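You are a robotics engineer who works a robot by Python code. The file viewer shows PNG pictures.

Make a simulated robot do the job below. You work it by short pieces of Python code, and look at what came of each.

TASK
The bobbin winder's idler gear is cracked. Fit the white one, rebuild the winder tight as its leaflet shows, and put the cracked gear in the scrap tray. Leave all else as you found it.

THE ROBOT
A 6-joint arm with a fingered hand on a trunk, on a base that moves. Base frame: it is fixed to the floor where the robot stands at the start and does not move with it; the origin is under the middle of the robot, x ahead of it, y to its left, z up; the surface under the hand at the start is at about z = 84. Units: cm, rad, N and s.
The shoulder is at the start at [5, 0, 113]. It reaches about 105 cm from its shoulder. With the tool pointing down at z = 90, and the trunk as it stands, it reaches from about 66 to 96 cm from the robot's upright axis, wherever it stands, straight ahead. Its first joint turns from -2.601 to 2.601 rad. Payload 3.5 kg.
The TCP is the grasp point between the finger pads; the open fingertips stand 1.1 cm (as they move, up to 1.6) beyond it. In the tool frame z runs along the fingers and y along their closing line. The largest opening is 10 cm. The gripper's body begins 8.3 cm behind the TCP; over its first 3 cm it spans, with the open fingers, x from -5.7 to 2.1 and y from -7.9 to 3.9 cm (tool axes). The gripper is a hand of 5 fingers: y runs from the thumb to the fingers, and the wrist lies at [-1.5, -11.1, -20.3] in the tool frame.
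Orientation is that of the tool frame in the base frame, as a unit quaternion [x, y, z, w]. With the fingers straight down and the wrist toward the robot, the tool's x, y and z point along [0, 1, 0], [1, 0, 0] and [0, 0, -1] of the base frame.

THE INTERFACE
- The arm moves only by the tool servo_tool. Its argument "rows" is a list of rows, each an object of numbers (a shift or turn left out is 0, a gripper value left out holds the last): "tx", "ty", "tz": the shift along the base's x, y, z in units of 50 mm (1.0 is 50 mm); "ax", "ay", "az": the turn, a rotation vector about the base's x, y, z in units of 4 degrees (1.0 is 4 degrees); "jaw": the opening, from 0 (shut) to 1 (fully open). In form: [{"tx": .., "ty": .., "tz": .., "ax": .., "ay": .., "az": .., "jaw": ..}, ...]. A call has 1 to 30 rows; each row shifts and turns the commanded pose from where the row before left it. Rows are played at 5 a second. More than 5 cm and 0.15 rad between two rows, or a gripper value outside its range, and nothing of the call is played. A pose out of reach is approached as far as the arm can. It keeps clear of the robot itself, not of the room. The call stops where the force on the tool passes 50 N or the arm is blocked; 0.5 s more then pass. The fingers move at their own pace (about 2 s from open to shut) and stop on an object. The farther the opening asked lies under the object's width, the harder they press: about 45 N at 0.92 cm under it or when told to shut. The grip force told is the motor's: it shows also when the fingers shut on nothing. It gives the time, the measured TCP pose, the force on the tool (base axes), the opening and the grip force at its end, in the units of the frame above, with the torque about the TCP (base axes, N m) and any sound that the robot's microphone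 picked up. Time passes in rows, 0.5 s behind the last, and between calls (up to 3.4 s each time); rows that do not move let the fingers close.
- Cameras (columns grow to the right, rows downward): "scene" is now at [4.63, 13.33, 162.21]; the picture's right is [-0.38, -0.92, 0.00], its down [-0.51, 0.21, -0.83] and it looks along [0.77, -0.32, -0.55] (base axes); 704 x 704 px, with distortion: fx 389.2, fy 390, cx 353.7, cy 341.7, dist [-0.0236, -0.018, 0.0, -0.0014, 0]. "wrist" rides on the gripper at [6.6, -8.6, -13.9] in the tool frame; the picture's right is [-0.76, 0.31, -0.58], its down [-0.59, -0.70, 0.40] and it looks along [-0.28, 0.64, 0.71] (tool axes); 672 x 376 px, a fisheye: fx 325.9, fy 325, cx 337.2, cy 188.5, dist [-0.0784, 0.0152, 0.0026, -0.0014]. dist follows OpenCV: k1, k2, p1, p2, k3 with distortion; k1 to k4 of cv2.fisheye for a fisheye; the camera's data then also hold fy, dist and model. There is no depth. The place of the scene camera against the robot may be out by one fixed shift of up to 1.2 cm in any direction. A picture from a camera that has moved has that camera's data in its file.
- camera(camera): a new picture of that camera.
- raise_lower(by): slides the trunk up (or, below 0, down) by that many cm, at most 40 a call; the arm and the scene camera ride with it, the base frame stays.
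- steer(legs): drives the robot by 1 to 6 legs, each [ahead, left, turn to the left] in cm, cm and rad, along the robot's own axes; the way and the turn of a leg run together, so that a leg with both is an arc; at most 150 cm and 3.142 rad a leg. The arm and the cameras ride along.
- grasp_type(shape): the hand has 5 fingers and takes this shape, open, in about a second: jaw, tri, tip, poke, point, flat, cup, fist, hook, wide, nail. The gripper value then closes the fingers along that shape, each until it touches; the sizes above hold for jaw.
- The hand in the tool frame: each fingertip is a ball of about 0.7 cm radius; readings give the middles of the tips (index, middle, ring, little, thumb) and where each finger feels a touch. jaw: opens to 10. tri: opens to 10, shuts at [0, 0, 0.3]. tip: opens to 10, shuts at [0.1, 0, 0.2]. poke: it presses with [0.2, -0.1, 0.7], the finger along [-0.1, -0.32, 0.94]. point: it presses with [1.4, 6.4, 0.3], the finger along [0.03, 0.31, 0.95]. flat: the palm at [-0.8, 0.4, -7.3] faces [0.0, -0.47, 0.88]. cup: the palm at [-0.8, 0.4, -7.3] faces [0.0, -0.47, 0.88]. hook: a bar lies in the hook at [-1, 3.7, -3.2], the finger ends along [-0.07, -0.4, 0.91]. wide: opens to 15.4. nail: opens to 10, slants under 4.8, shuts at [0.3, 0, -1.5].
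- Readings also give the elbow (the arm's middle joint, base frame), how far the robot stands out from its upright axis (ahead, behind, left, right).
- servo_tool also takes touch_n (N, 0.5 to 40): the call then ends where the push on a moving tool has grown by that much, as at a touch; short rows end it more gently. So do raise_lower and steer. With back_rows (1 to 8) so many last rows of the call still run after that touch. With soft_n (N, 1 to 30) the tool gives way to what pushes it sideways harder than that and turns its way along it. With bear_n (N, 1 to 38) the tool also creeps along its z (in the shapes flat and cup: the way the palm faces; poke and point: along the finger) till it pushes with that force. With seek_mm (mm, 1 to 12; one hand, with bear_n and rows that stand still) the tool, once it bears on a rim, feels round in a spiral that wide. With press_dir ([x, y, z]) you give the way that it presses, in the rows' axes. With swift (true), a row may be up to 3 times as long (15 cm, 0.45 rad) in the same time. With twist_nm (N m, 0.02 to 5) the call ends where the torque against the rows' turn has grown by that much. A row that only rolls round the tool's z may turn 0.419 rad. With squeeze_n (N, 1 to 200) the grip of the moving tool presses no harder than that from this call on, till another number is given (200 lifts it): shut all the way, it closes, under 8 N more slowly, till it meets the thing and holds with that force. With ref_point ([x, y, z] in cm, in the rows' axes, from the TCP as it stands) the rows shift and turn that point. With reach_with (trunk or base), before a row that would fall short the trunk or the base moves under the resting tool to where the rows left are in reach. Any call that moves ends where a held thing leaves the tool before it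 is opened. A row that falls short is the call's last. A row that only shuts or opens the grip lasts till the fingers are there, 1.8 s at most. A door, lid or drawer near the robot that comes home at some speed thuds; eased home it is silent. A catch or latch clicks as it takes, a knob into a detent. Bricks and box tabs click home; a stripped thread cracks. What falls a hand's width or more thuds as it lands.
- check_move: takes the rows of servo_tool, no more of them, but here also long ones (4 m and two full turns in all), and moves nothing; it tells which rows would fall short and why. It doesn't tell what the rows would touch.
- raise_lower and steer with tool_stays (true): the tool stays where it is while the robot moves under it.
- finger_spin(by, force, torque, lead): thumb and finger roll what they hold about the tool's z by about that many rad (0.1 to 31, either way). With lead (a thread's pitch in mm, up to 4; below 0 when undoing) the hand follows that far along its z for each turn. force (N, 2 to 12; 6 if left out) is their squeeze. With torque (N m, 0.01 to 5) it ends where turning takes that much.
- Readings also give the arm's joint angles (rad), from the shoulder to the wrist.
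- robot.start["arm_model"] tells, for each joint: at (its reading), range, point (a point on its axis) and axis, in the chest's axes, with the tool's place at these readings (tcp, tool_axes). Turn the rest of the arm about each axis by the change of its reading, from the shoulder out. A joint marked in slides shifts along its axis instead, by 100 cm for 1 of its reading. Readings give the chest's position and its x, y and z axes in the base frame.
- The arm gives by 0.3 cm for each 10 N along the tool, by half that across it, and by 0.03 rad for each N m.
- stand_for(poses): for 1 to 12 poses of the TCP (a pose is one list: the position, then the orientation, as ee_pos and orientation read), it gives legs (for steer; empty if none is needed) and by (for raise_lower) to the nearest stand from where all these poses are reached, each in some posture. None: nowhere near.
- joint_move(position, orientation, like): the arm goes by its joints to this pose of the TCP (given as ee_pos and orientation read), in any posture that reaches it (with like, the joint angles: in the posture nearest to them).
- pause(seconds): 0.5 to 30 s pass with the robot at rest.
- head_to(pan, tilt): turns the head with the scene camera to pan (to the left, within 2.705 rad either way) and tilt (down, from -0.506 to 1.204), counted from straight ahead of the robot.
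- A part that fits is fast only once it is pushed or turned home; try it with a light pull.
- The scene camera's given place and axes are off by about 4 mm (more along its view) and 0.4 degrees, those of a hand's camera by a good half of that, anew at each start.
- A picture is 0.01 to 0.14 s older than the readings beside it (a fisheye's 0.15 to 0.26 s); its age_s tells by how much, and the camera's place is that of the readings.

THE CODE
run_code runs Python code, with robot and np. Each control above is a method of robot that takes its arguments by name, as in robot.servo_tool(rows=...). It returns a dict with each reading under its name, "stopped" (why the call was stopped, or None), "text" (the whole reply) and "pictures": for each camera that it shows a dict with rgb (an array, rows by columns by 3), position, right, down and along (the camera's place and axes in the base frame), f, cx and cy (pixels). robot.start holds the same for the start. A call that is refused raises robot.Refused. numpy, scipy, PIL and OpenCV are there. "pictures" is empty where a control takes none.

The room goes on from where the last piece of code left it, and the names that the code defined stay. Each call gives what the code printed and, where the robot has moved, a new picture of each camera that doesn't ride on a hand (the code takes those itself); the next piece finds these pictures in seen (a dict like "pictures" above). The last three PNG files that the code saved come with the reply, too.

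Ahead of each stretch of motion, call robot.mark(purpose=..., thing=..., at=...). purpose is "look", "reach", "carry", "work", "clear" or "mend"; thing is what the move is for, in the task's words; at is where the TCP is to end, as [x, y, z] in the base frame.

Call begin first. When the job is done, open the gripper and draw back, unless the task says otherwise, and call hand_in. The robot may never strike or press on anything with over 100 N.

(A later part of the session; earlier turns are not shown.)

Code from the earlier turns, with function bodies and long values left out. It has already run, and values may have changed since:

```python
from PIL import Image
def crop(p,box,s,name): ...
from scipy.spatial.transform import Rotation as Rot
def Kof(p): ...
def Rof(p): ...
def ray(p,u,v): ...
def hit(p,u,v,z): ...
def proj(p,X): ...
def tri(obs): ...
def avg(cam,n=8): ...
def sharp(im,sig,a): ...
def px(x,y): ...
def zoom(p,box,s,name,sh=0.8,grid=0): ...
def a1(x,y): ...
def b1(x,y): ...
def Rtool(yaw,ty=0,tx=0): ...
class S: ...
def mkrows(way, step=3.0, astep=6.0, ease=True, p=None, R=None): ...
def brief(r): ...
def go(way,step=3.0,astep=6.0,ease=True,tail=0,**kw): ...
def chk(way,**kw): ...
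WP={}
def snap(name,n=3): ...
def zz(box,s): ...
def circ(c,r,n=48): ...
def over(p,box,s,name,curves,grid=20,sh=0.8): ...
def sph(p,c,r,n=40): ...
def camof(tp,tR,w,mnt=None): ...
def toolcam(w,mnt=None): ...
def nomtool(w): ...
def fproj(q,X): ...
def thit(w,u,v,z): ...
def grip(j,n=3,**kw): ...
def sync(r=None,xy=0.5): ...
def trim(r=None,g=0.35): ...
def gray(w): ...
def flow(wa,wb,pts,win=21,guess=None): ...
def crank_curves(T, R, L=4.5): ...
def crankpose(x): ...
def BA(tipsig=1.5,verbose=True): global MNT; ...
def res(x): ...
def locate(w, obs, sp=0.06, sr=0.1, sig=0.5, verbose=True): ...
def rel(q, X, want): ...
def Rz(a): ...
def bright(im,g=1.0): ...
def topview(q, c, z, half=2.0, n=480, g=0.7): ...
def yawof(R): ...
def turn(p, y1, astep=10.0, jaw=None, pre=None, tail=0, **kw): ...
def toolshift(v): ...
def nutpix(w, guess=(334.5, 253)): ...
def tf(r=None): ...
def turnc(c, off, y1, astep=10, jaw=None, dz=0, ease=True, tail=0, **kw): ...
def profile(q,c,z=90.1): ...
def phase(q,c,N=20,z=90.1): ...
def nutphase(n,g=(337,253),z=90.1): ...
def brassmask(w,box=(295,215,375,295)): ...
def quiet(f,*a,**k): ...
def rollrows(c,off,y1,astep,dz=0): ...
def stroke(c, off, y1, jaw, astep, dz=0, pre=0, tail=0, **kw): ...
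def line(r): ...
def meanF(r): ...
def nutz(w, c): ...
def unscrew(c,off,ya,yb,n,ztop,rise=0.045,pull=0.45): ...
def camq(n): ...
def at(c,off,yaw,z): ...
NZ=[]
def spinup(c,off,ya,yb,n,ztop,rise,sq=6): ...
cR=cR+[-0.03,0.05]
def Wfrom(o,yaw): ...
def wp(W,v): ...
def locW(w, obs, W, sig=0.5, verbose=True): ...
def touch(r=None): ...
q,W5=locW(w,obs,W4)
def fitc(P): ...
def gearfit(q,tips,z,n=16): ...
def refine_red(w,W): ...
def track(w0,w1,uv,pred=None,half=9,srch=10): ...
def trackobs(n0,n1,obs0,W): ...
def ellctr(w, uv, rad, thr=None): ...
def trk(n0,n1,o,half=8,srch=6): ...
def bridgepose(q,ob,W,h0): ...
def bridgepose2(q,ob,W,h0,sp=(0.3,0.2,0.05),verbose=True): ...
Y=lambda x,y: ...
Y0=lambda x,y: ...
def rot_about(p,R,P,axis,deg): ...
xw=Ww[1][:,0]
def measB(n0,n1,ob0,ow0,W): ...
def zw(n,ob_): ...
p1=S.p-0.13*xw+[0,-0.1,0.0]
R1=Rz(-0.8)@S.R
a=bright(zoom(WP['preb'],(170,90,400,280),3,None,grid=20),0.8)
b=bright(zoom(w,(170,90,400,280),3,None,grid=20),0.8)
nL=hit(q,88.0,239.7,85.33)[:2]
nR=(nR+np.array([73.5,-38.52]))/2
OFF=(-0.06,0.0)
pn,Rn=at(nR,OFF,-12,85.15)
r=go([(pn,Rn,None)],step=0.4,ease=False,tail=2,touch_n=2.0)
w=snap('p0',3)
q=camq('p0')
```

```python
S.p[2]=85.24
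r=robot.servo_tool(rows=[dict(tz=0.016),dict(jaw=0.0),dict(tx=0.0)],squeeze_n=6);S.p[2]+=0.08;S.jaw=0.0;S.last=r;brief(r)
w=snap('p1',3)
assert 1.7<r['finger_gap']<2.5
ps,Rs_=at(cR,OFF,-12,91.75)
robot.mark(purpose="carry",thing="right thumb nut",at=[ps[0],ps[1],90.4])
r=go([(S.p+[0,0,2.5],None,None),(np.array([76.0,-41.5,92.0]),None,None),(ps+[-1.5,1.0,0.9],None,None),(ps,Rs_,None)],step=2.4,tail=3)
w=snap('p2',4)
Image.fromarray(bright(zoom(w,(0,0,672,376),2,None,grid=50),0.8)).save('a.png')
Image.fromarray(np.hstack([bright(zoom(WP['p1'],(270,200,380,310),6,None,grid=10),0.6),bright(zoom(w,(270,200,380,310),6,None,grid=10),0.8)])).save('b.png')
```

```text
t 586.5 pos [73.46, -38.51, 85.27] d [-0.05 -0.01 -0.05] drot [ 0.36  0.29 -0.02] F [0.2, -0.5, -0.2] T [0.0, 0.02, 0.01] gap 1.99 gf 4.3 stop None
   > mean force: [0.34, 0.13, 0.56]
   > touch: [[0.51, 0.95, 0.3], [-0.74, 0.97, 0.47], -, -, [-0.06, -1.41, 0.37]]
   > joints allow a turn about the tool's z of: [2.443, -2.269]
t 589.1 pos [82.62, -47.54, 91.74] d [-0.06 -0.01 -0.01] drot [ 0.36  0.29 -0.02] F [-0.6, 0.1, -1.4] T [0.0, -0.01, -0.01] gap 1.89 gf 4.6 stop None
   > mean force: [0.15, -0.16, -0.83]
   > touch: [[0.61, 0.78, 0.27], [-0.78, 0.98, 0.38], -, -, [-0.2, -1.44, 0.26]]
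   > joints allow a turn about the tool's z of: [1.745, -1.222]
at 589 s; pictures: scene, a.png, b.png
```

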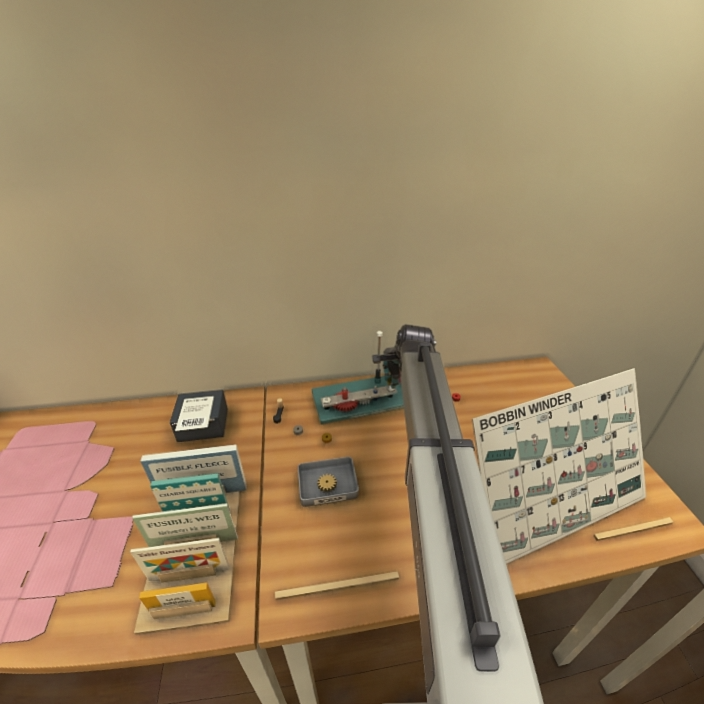

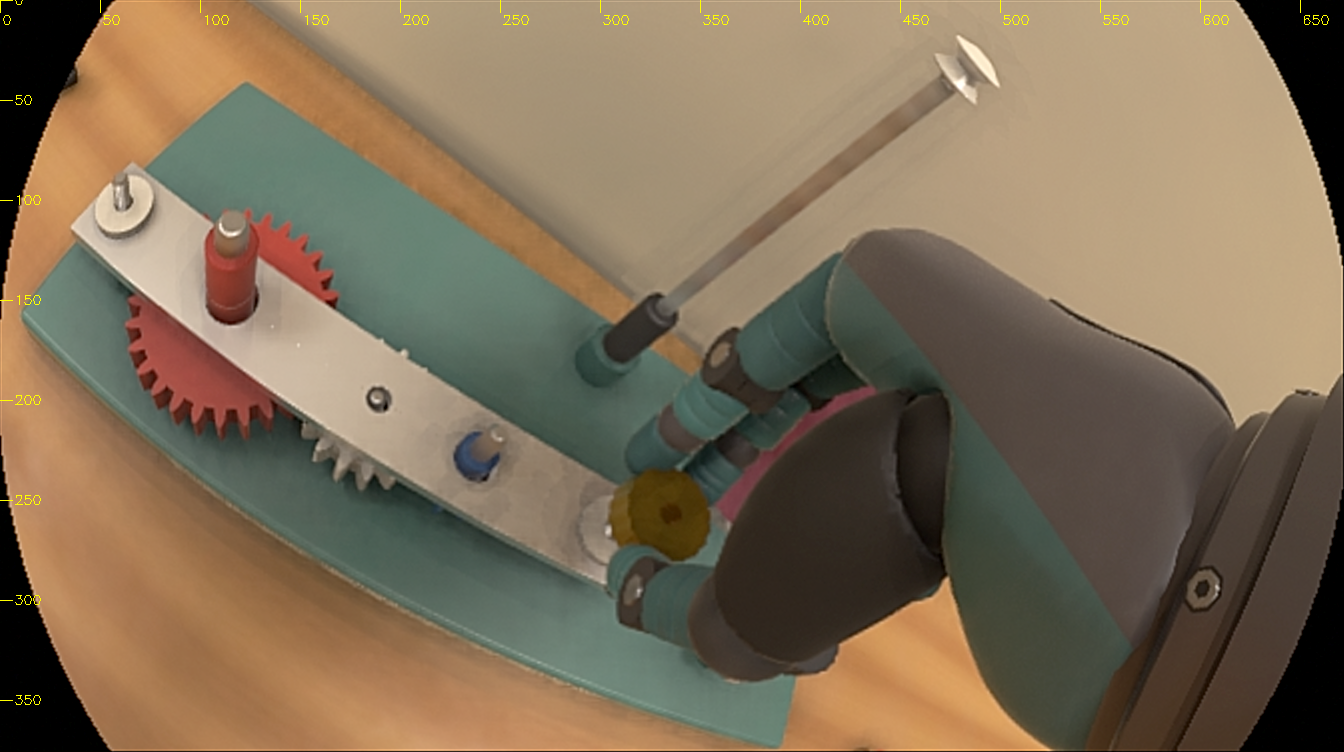

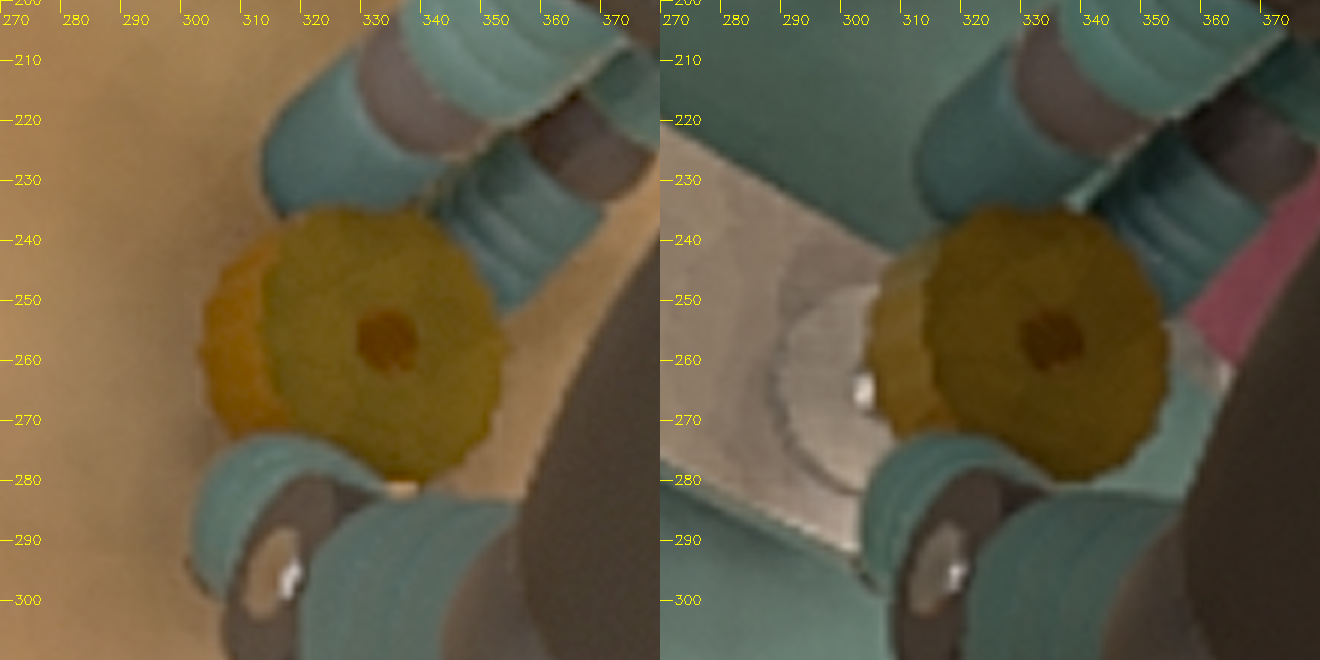

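```python
w=WP['p2']
Image.fromarray(bright(zoom(w,(170,170,320,300),8,None,grid=10),0.8)).save('a.png')
obs={'stud':(60.3,89.3),'rshaft':(115.8,111.8),'spin':(248.8,216.7),'hole':(188.6,199.2),'BL':(123.3,41.0),'FL':(10.8,157.5)}
q,Wp=locW(w,obs,W5)
st=wp(Wp,[0,-7.98,0])[:2]
print('stud',st,'cR',cR,'tp',q['tp'])
for dz in (0.0,0.1,0.2): print(dz,hit(q,335.3,256.3,q['tp'][2]+dz)[:2]-st)
for n in ('nR7','nR8','nR9','nR10'):
    w_=WP[n];print(n,w_['cp'],yawof(w_['cR']),w_['read']['ee_pos'])
Image.fromarray(np.hstack([bright(zoom(WP[n],(270,200,380,310),3,None,grid=20),0.7) for n in ('nR7','nR8','nR9','nR10')])).save('b.png')
Image.fromarray(over(q,(270,200,380,310),9,None,[circ([st[0],st[1],88.65],1.2),circ([st[0],st[1],88.65],0.25,12),circ([st[0],st[1],q['tp'][2]+0.05],1.3),circ([st[0],st[1],q['tp'][2]+0.05],0.3,12)])).save('c.png')
```

```text
winder [ 83.65 -39.77] yaw -7.00 dz -0.02 [0.01 0.09] res [-0.07 -0.79  0.67 -0.09 -0.5   0.13  0.19  0.06 -0.28  0.55 -0.14  0.31]
stud [ 82.67 -47.69] cR [ 82.66 -47.59] tp [ 82.67 -47.56  91.73]
0.0 [-0.15 -0.1 ]
0.1 [-0.2  -0.04]
0.2 [-0.25  0.02]
nR7 [ 82.7  -47.54  91.16] -12.0 [82.71, -47.53, 90.98]
nR8 [ 82.71 -47.54  92.9 ] -11.918765136705312 [82.68, -47.6, 92.99]
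nR9 [ 73.6  -38.41  86.78] -7.393064033978433 [73.54, -38.44, 86.75]
nR10 [ 73.63 -38.4   84.9 ] -7.400000000000001 [73.56, -38.35, 85.18]
at 589 s; pictures: a.png, b.png, c.png
```

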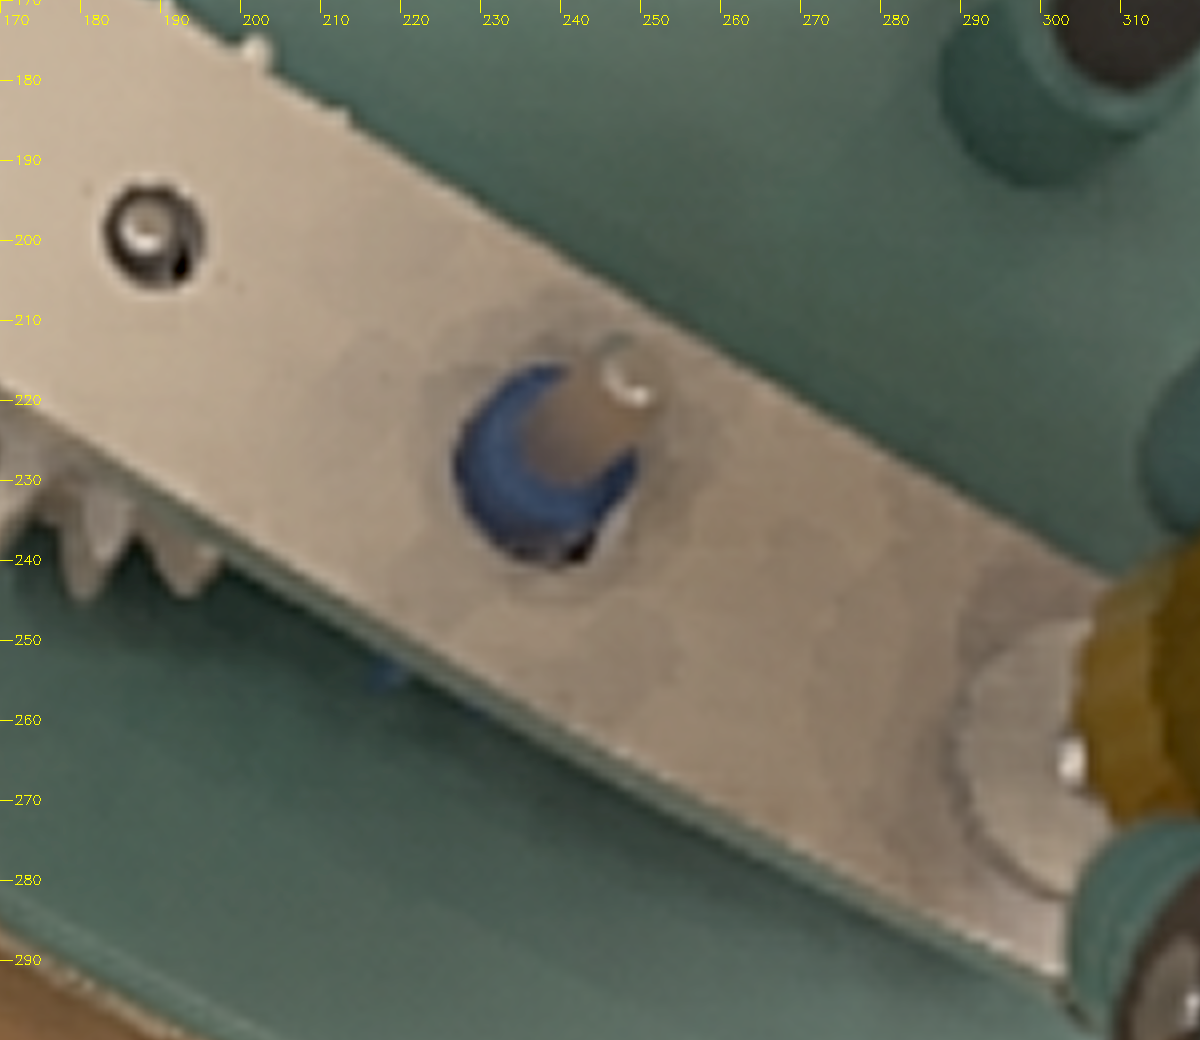

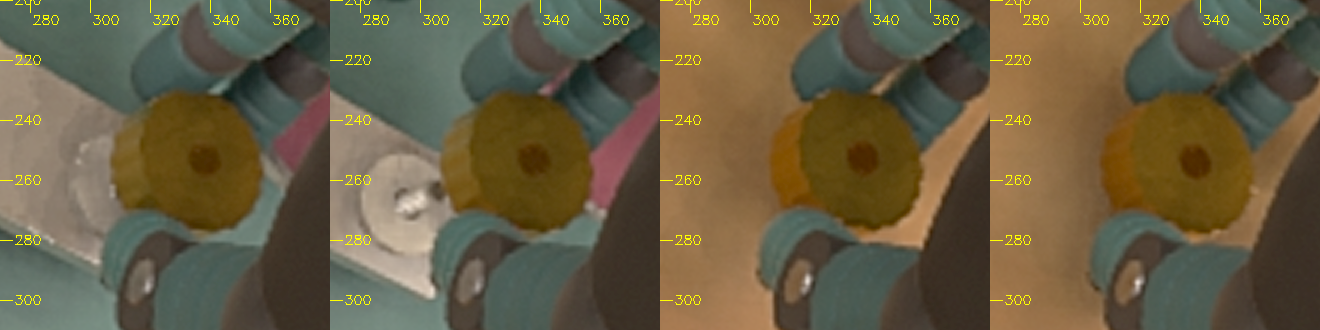

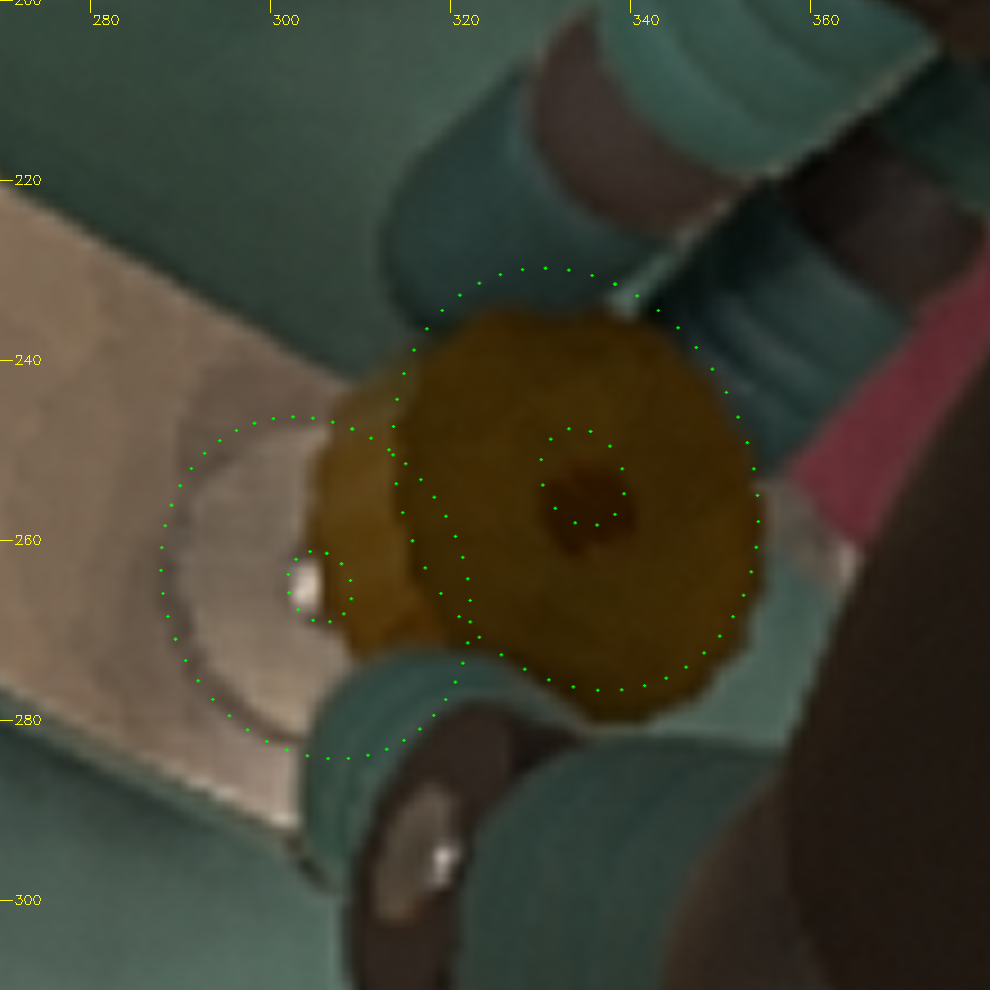

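```python
a=thit(w,338,253,-0.3);b=thit(w,335.3,256.3,-0.05);print(a,b)
t1=np.array([82.70,-47.54,0])+S.R@(a-b)*[1,1,0]
t2=S.p*[1,1,0]+[0.18,0.06,0]
print(t1,t2)
p1=(t1+t2)/2;p1[2]=91.55
r=go([(p1,None,None),(p1+[0,0,-0.15],None,None)],step=0.12,ease=False,tail=3,touch_n=2.0)
w=snap('p3',4)
obs3_=trackobs('p2','p3',obs,Wp);q,Wp=locW(w,obs3_,W5);st=wp(Wp,[0,-7.98,0])[:2]
bore,mx=track(WP['p2'],w,(335.3,256.3),half=12,srch=4);print(bore,mx)
for dz in (0.0,0.1): print(dz,hit(q,*bore,q['tp'][2]+dz)[:2]-st)
```

```text
[-0.19 -0.01 -0.3 ] [-0.23 -0.12 -0.05]
[ 82.82 -47.52   0.  ] [ 82.86 -47.47   0.  ]
t 590.7 pos [82.76, -47.43, 91.23] d [-0.08  0.06 -0.17] drot [ 0.36  0.29 -0.02] F [-0.2, 0.7, -0.6] T [0.03, 0.0, 0.02] gap 1.91 gf 4.0 stop None
   > mean force: [-0.1, -0.1, -0.49]
   > touch: [[0.6, 0.94, 0.31], [-0.87, 1.04, 0.43], -, -, [-0.02, -1.43, 0.33]]
   > joints allow a turn about the tool's z of: [1.745, -1.222]
winder [ 83.62 -39.77] yaw -6.96 dz 0.00 [0.06 0.12] res [-0.06 -0.45  0.6   0.04 -0.27 -0.04  0.26  0.15 -0.29  0.81 -0.62 -0.18]
(335.3, 256.3) 0.9652061462402344
0.0 [-0.02  0.01]
0.1 [-0.07  0.07]
at 591 s; pictures: scene
```

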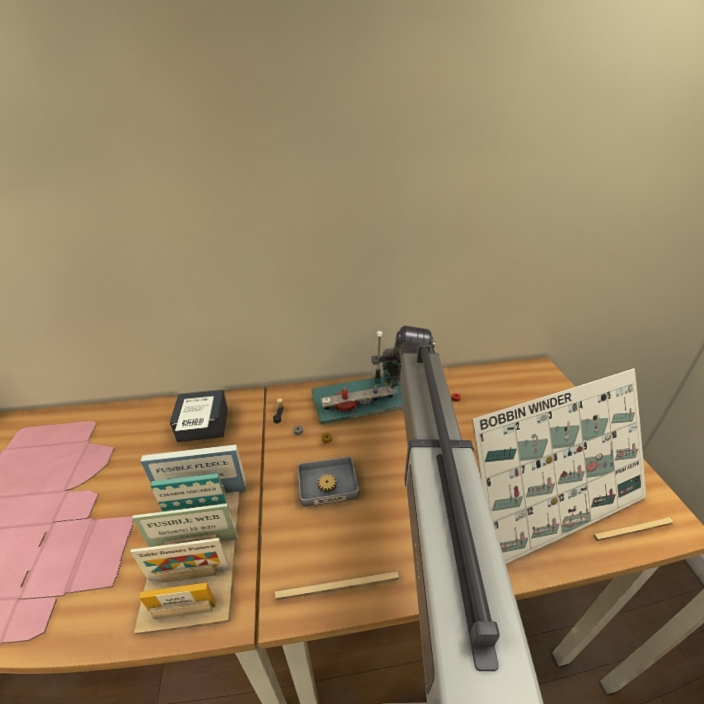

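```python
p1=S.p+[0.03,-0.03,0]
r=go([(np.array([p1[0],p1[1],90.35]),None,None)],step=0.11,ease=False,tail=2,touch_n=1.8)
w=snap('p4',4);w['free']=False
print(r['fingertips'])
Image.fromarray(np.hstack([bright(zoom(WP['p3'],(270,200,380,310),6,None,grid=10),0.7),bright(zoom(w,(270,200,380,310),6,None,grid=10),0.7)])).save('b.png')
```

```text
t 593.1 pos [82.84, -47.48, 90.44] d [-0.03  0.04  0.09] drot [ 0.36  0.29 -0.02] F [1.5, -0.2, -3.2] T [0.01, -0.04, -0.02] gap 1.9 gf 3.9 stop stopped in row 9: the force on the tool changed by as much as was asked; the commanded pose now lies on the row's line, as far along as the tool got
   > touch: [[0.64, 0.91, 0.37], [-0.72, 0.94, 0.45], -, -, [-0.18, -1.3, 0.27]]
   > joints allow a turn about the tool's z of: [1.745, -1.222]
   > stopped in row 9: the force on the tool changed by as much as was asked; the commanded pose now lies on the row's line, as far along as the tool got
[[0.87, 1.3, 0.34], [-0.9, 1.59, 0.38], [-2.22, -1.83, -5.21], [-3.24, -1.65, -5.88], [-0.01, -1.93, 0.28]]
at 593 s; pictures: scene, b.png
```

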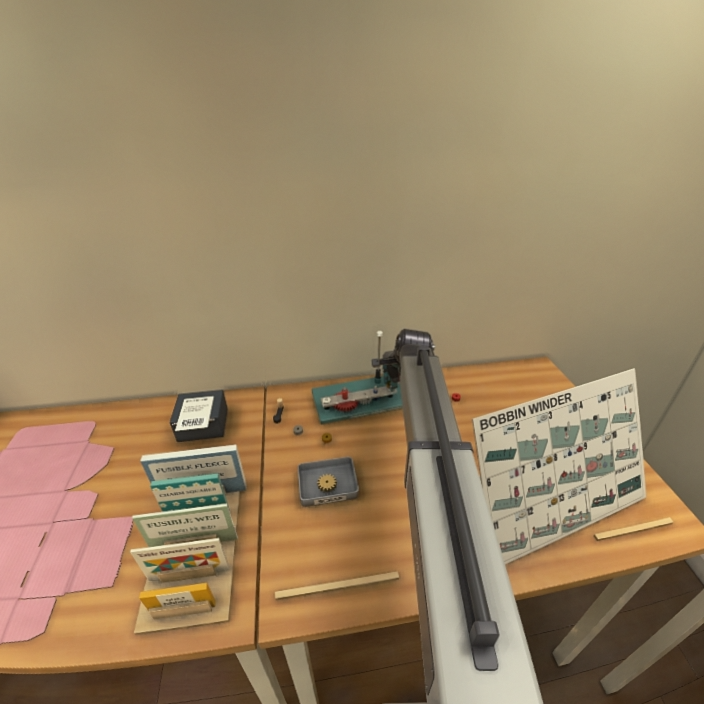

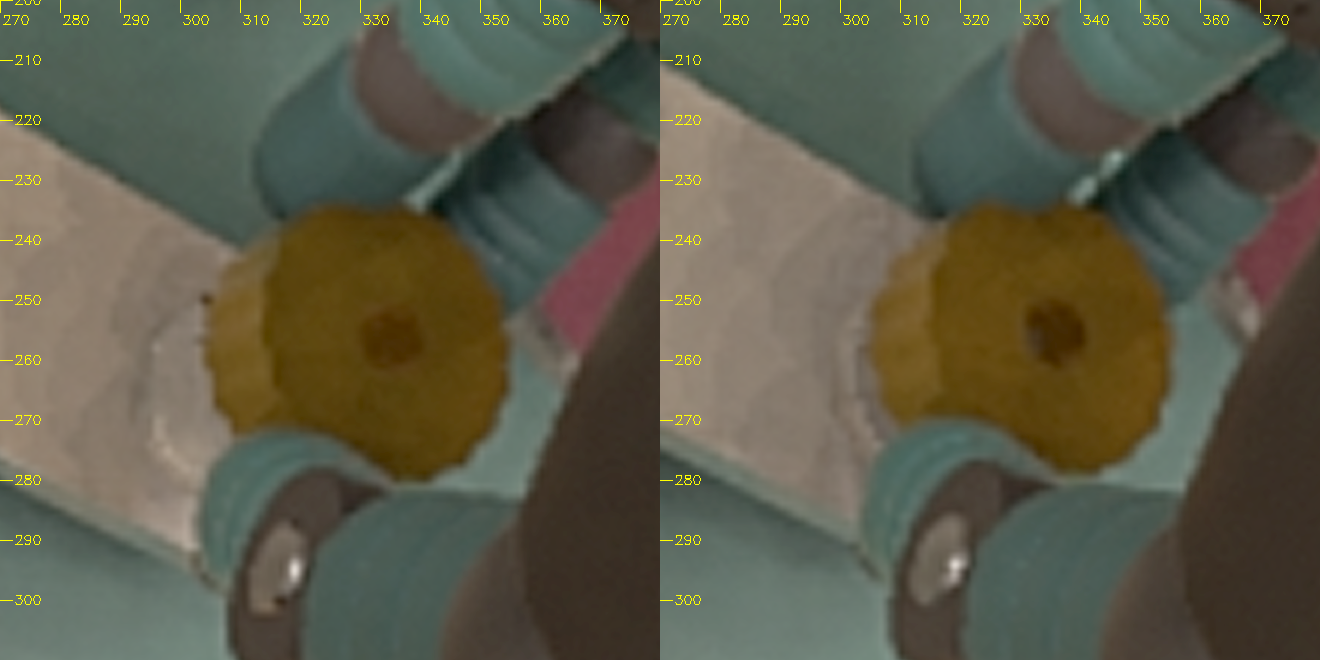

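```python
S.p[2]=90.38
robot.mark(purpose="work",thing="right thumb nut",at=[82.7,-47.55,89.75])
r=stroke(np.array([82.71,-47.64]),(-0.15,-0.12),-105,None,11,dz=-0.05,tail=2,squeeze_n=6);print(line(r),meanF(r))
w=snap('p5',3);w['free']=False
print(nutz(w,cR))
Image.fromarray(np.hstack([bright(zoom(WP['p4'],(270,200,380,310),6,None,grid=10),0.7),bright(zoom(w,(270,200,380,310),6,None,grid=10),0.7)])).save('b.png')
```

```text
t 595.7 d [ 0.03 -0.06  0.03] F [1.88 1.98 2.  ] Tz 0.02 gap 1.67 gf 5.9 th [-0.01, -1.93, 0.28] [] [ 1.33 -2.35 -2.15]
(np.float64(90.6275177965638), array([ 0.06, -0.09]), array([330.71, 257.82]), 1773)
at 596 s; pictures: scene, b.png
```

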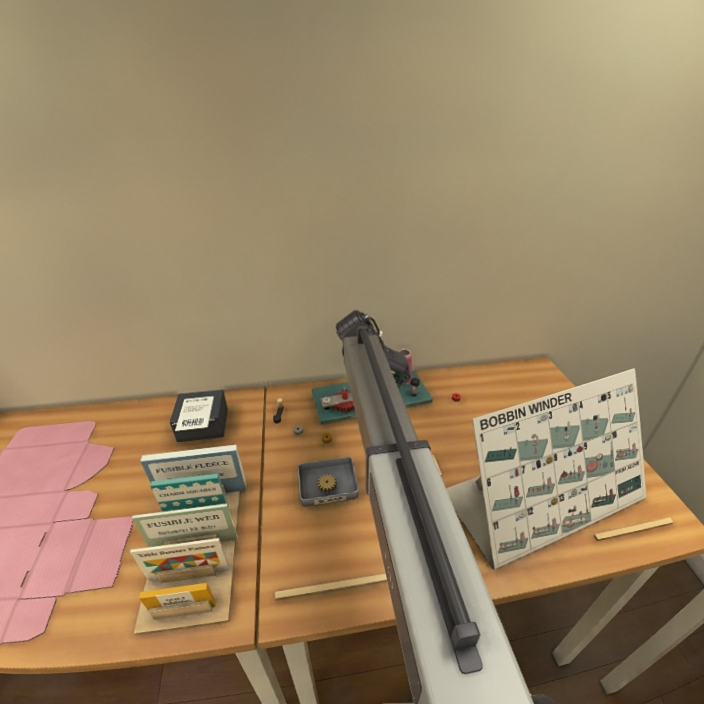

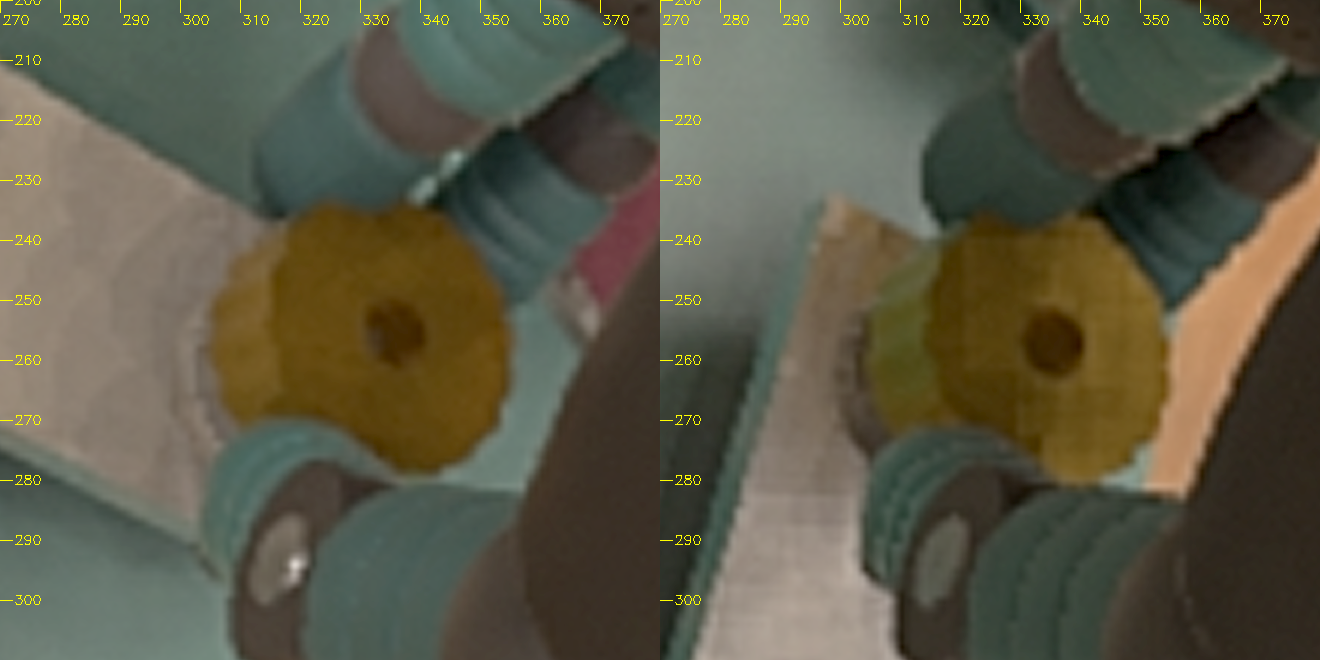

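```python
def rundown(c,off,ya,yb,n,ztop,drop,sq=6,tlim=0.045):
    for i in range(n):
        r=stroke(c,off,ya,0.34,17,dz=ztop-0.28-S.p[2],tail=1)
        S.p+=np.array([0.2,0.2,0.3])*(np.array(r['ee_pos'])-S.p)
        w=snap('sl',2);z,e,uv,a=nutz(w,c);NZ.append(z)
        ztop=max(90.05,ztop-drop+0.15*np.clip(z-ztop+drop,-0.3,0.3))
        print(len(NZ),'nut top %.2f est %.2f'%(z,ztop),e,uv,a,'d',np.array(r['ee_pos'])-S.p)
        r=stroke(c,off,yb,0.0,15,dz=-drop,squeeze_n=sq);print('   ',line(r))
        if np.hypot(*r['force'][:2])>6 or r['stopped'] or r['wrist_torque'][2]>tlim: break
    return ztop
NZ=[]
cR2=np.array([82.68,-47.62])
zt=rundown(cR2,OFF,-12,-105,6,90.5,0.032)
Image.fromarray(bright(zoom(WP['sl'],(270,200,380,310),6,None,grid=10),0.7)).save('b.png')
```

```text
1 nut top 90.69 est 90.50 [-0.02 -0.02] [331.74 254.78] 1838 d [-0.06  0.1   0.17]
    t 602.3 d [0.08 0.02 0.1 ] F [2.96 0.24 0.  ] Tz 0.02 gap 1.87 gf 5.9 th [-0.07, -1.81, 0.3] []
2 nut top 90.71 est 90.50 [-0.02 -0.02] [331.39 254.  ] 1865 d [-0.04  0.03  0.03]
    t 608.4 d [ 0.06  0.06 -0.04] F [ 0.71 -1.22  0.4 ] Tz 0.03 gap 2.09 gf 4.3 th [-0.01, -1.78, 0.36] []
3 nut top 90.53 est 90.48 [-0.06 -0.05] [331.25 255.21] 1898 d [ 0.05 -0.01 -0.02]
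    t 614.7 d [-0.02  0.05 -0.06] F [ 1.71 -0.56 -0.6 ] Tz 0.02 gap 1.82 gf 6.5 th [0.14, -1.75, 0.32] []
4 nut top 90.67 est 90.48 [-0. -0.] [331.38 253.37] 1879 d [-0.01 -0.01  0.05]
    t 621.1 d [-0.03 -0.15  0.06] F [1.19 1.75 0.4 ] Tz 0.03 gap 2.01 gf 5.6 th [-0.11, -1.84, 0.12] []
5 nut top 90.73 est 90.49 [-0.06 -0.05] [331.37 254.17] 1873 d [-0.03 -0.14  0.06]
    t 627.3 d [-0.05 -0.15  0.08] F [ 1.35 -0.77 -0.3 ] Tz 0.01 gap 1.78 gf 6.2 th [-0.04, -1.8, 0.32] []
6 nut top 90.51 est 90.47 [0. 0.] [330.73 254.11] 1878 d [-0.03  0.11  0.01]
    t 633.6 d [0.09 0.03 0.03] F [0.53 1.2  0.1 ] Tz 0.00 gap 1.72 gf 6.5 th [-0.06, -1.75, 0.3] []
at 634 s; pictures: scene, b.png
```

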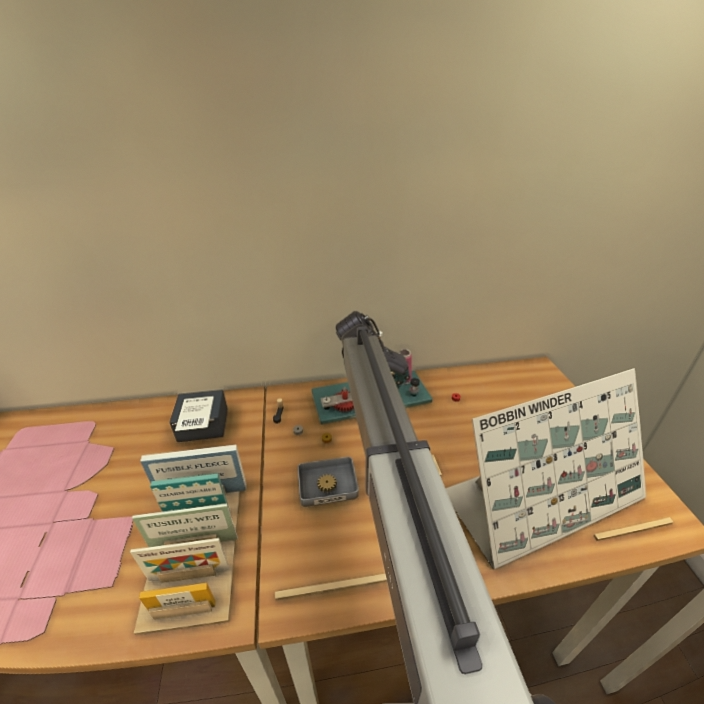

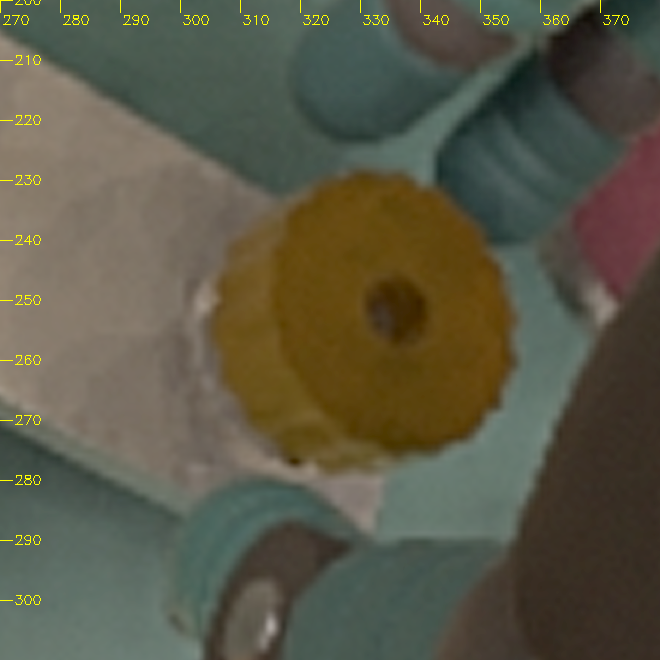

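```python
WP['sl6']=WP['sl']
zt=rundown(cR2,OFF,-12,-105,6,zt-0.03,0.034)
Image.fromarray(np.hstack([bright(zoom(WP[n],(270,200,380,310),6,None,grid=10),0.7) for n in ('sl6','sl')])).save('b.png')
```

```text
7 nut top 90.51 est 90.42 [-0.05 -0.04] [330.34 255.88] 1896 d [ 0.02 -0.05  0.02]
    t 640.1 d [-0.05 -0.01  0.05] F [1.81 0.96 0.  ] Tz 0.06 gap 1.85 gf 5.8 th [0.02, -1.76, 0.37] []
at 640 s; pictures: scene, b.png
```

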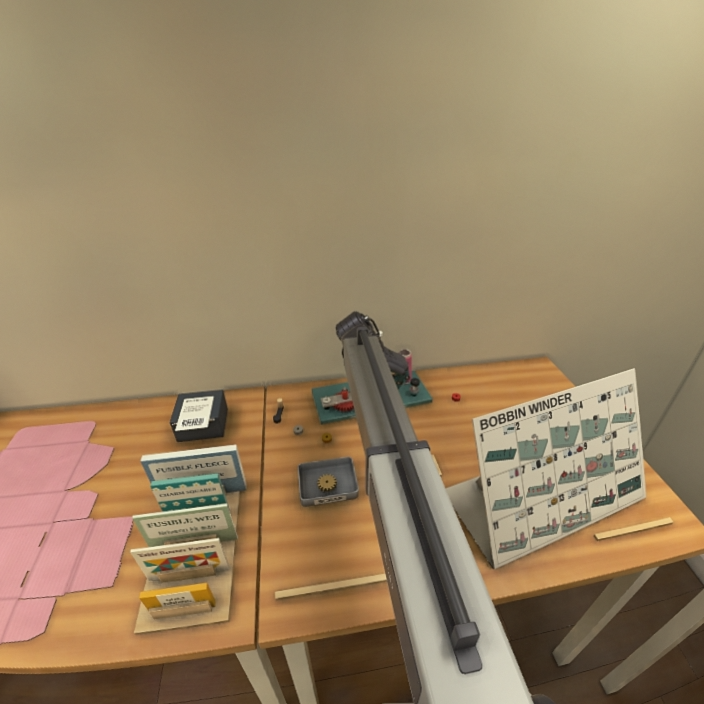

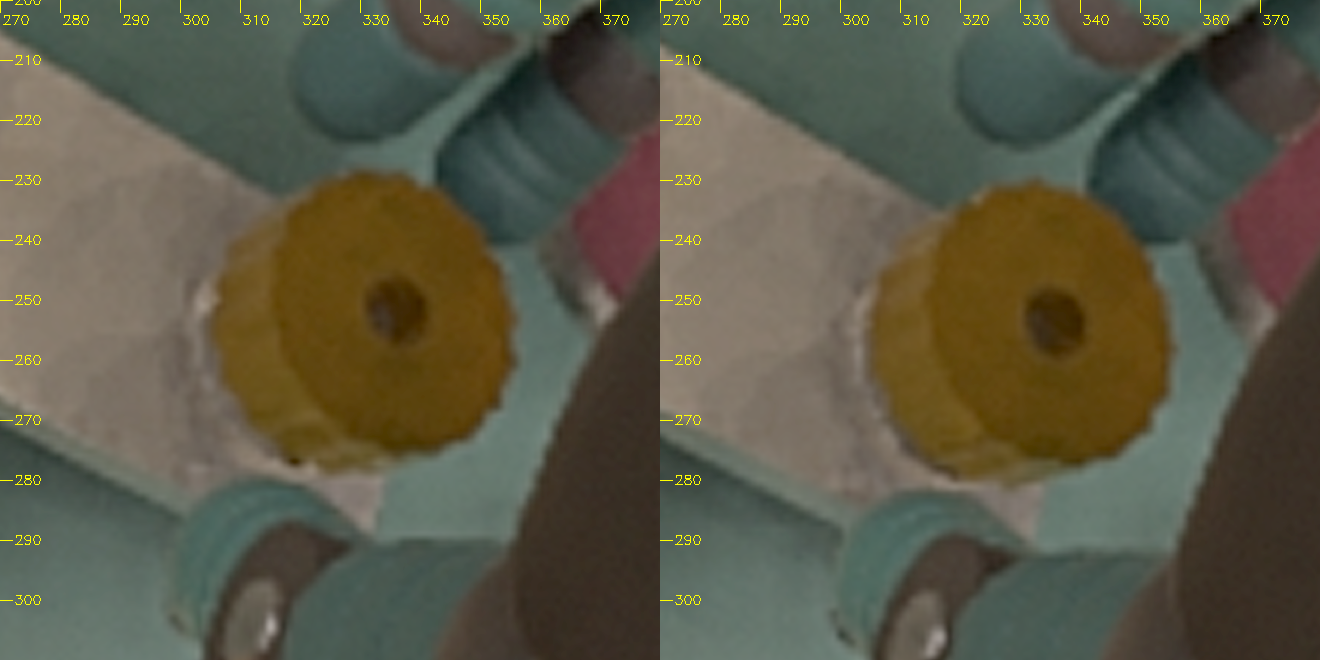

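```python
names=('nR1','nR2','nR3','nR4','nR5','nR6','p4','sl')
for n in names:
    w_=WP[n];print(n,w_['cp'],round(yawof(w_['cR']),1),w_['read']['ee_pos'],w_['read']['finger_gap'],np.round(nutz(w_,cR2)[0],2))
ims=[bright(zoom(WP[n],(290,215,370,295),4,None,grid=20),0.7) for n in names]
Image.fromarray(np.vstack([np.hstack(ims[:4]),np.hstack(ims[4:])])).save('b.png')
print([robot.camera(camera='wrist').get('wrist_torque') for i in range(5)])
```

```text
nR1 [ 82.77 -47.54  89.78] -51.0 [83.2, -47.13, 89.61] 3.81 90.16
nR2 [ 82.75 -47.67  89.76] -85.0 [82.82, -47.66, 89.72] 3.8 90.21
nR3 [ 82.75 -47.67  89.76] -85.0 [82.57, -47.71, 89.68] 1.28 90.42
nR4 [ 82.55 -47.72  89.76] -51.0 [82.65, -48.19, 89.88] 3.77 90.16
nR5 [ 82.71 -47.64  89.78] -85.0 [82.71, -47.61, 89.81] 3.77 90.19
nR6 [ 82.86 -47.63  89.73] -85.0 [82.92, -47.6, 89.64] 1.23 90.3
p4 [ 82.87 -47.52  90.35] -12.0 [82.84, -47.48, 90.44] 1.9 90.71
sl [ 82.7  -47.57  90.16] -12.0 [82.72, -47.62, 90.18] 3.3 90.51
[None, None, None, None, None]
at 640 s; pictures: b.png
```

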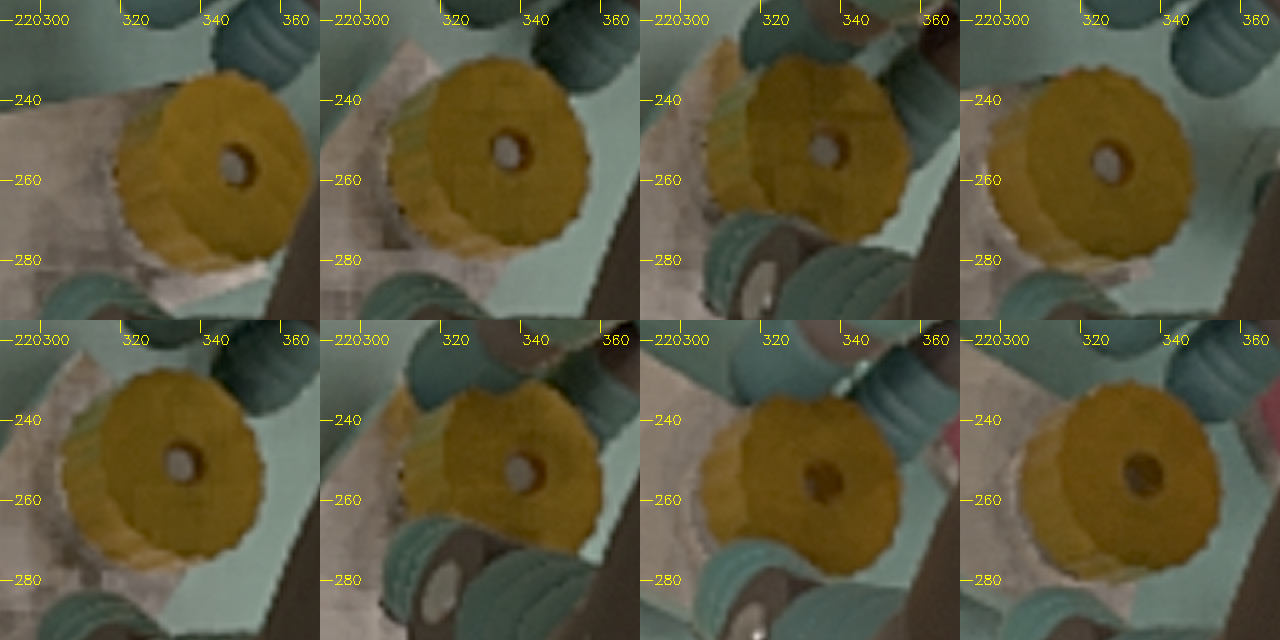

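```python
zt=rundown(cR2,OFF,-12,-105,6,90.36,0.036,tlim=0.08)
WP['sl13']=WP['sl']
Image.fromarray(np.hstack([bright(zoom(WP[n],(290,215,370,295),6,None,grid=10),0.7) for n in ('sl6','sl','nR5')])).save('b.png')
```

```text
8 nut top 90.47 est 90.35 [-0.06 -0.05] [332.04 254.34] 1875 d [-0.1   0.02 -0.03]
    t 646.0 d [ 0.09  0.15 -0.08] F [ 0.95  0.47 -0.4 ] Tz 0.03 gap 1.98 gf 4.2 th [-0.14, -1.73, 0.28] []
9 nut top 90.49 est 90.34 [0.01 0.01] [330.79 254.34] 1885 d [0.01 0.02 0.07]
    t 652.2 d [ 0.    0.11 -0.09] F [-1.29  0.97  0.1 ] Tz -0.02 gap 1.80 gf 4.6 th [-0.03, -1.83, 0.27] []
10 nut top 90.38 est 90.31 [-0.1  -0.08] [331.34 255.73] 1878 d [-0.    0.03 -0.08]
    t 658.5 d [-0.03  0.1  -0.06] F [-1.27  2.62 -0.5 ] Tz 0.04 gap 1.66 gf 6.3 th [-0.12, -1.9, 0.33] []
11 nut top 90.38 est 90.29 [-0.03 -0.02] [331.39 255.77] 1907 d [0.04 0.02 0.03]
    t 664.7 d [ 0.19  0.05 -0.06] F [0.55 2.44 0.5 ] Tz 0.05 gap 1.70 gf 5.4 th [0.07, -1.81, 0.29] []
12 nut top 90.30 est 90.26 [-0.08 -0.06] [331.31 255.7 ] 1896 d [-0.02 -0.08 -0.15]
    t 670.8 d [ 0.13 -0.01 -0.05] F [1.55 1.55 1.  ] Tz 0.04 gap 2.14 gf 5.9 th [-0.02, -1.81, 0.22] []
13 nut top 90.37 est 90.25 [-0.07 -0.06] [331.84 256.19] 1864 d [-0.01 -0.01  0.02]
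    t 676.9 d [0.13 0.02 0.03] F [1.16 2.79 0.1 ] Tz 0.03 gap 1.67 gf 6.2 th [0.02, -1.8, 0.32] []
at 677 s; pictures: scene, b.png
```

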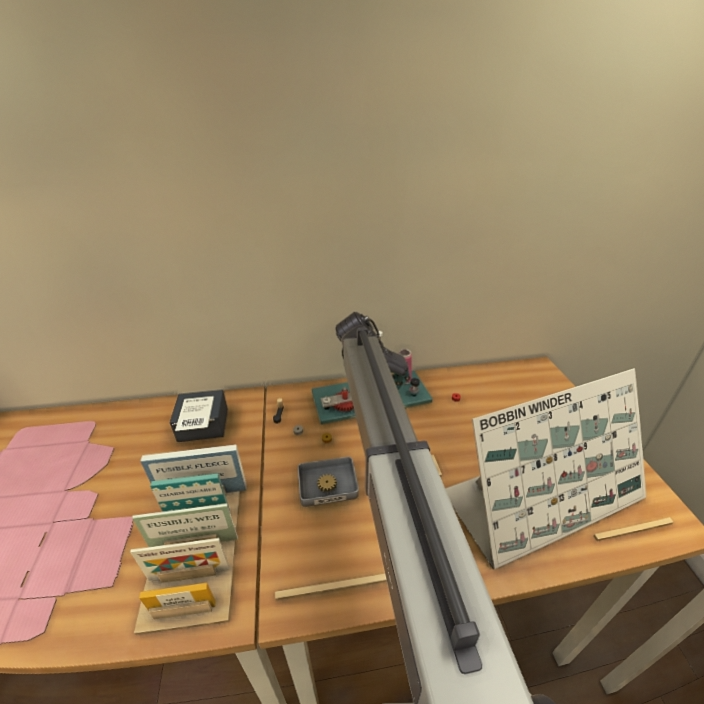

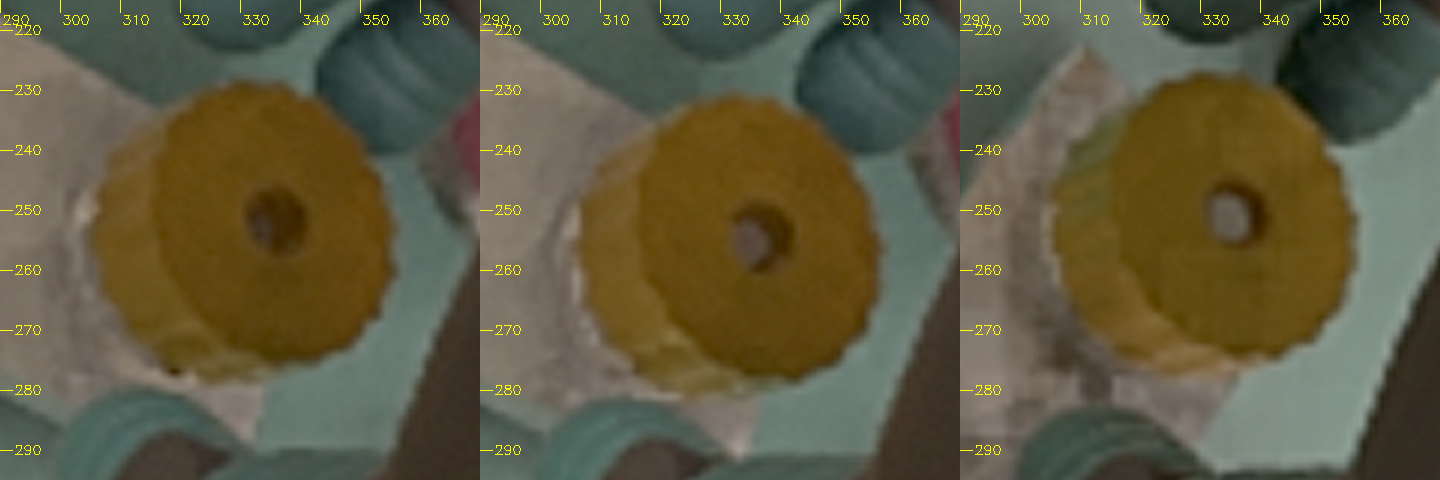

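```python
def sync(c,off,z=None):
    # after a stop: take the commanded pose from the reading
    r=S.last;Rm=Rot.from_quat(r['orientation']).as_matrix();y=yawof(Rm)
    S.p,S.R=at(c,off,y,S.p[2] if z is None else z);return y
def seatrun(c,off,ya,yb,n,ztop,drop,sq=12,tw=0.10):
    for i in range(n):
        r=stroke(c,off,ya,0.34,17,dz=ztop-0.3-S.p[2],tail=1)
        S.p+=np.array([0.2,0.2,0.3])*(np.array(r['ee_pos'])-S.p)
        w=snap('sl',2);z,e,uv,a=nutz(w,c);NZ.append(z)
        ztop=max(90.07,ztop-drop)
        print(len(NZ),'nut top %.2f est %.2f'%(z,ztop),e,uv,a,'d',np.array(r['ee_pos'])-S.p)
        r=stroke(c,off,yb,0.0,12,dz=-drop,tail=1,squeeze_n=sq,twist_nm=tw);print('   ',line(r),'yaw %.1f'%yawof(Rot.from_quat(r['orientation']).as_matrix()))
        if np.hypot(*r['force'][:2])>6 or r['stopped'] or r['wrist_torque'][2]>0.09: break
    return ztop
zt=seatrun(cR2,OFF,-12,-105,4,90.19,0.035)
w=snap('q0',3);w['free']=False
Image.fromarray(np.hstack([bright(zoom(WP[n],(290,215,370,295),6,None,grid=10),0.7) for n in ('sl','q0','nR5')])).save('b.png')
```

```text
14 nut top 90.23 est 90.16 [-0.01 -0.01] [331.39 256.23] 1900 d [ 0.1   0.04 -0.03]
    t 683.6 d [ 0.12 -0.07  0.02] F [ 1.95  2.27 -0.1 ] Tz 0.05 gap 1.60 gf 12.4 th [-0.03, -1.82, 0.3] [] yaw -105.3
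15 nut top 90.41 est 90.12 [-0.03 -0.02] [332.25 255.23] 1889 d [ 0.17 -0.06 -0.02]
    t 690.2 d [ 0.19 -0.   -0.06] F [ 4.23  0.73 -0.1 ] Tz 0.05 gap 1.87 gf 11.3 th [-0.04, -1.7, 0.21] [] yaw -104.9
16 nut top 90.22 est 90.09 [-0.05 -0.04] [330.67 255.61] 1879 d [ 0.06 -0.02  0.02]
    t 698.3 d [ 0.18 -0.07 -0.09] F [ 3.68 -0.16  0.6 ] Tz 0.10 gap 2.08 gf 11.7 th [-0.17, -1.78, 0.18] ['stopped in row 12: the torque grew by the amount asked; the commanded pose is now the measured one'] yaw -104.6
at 698 s; pictures: scene, b.png
```

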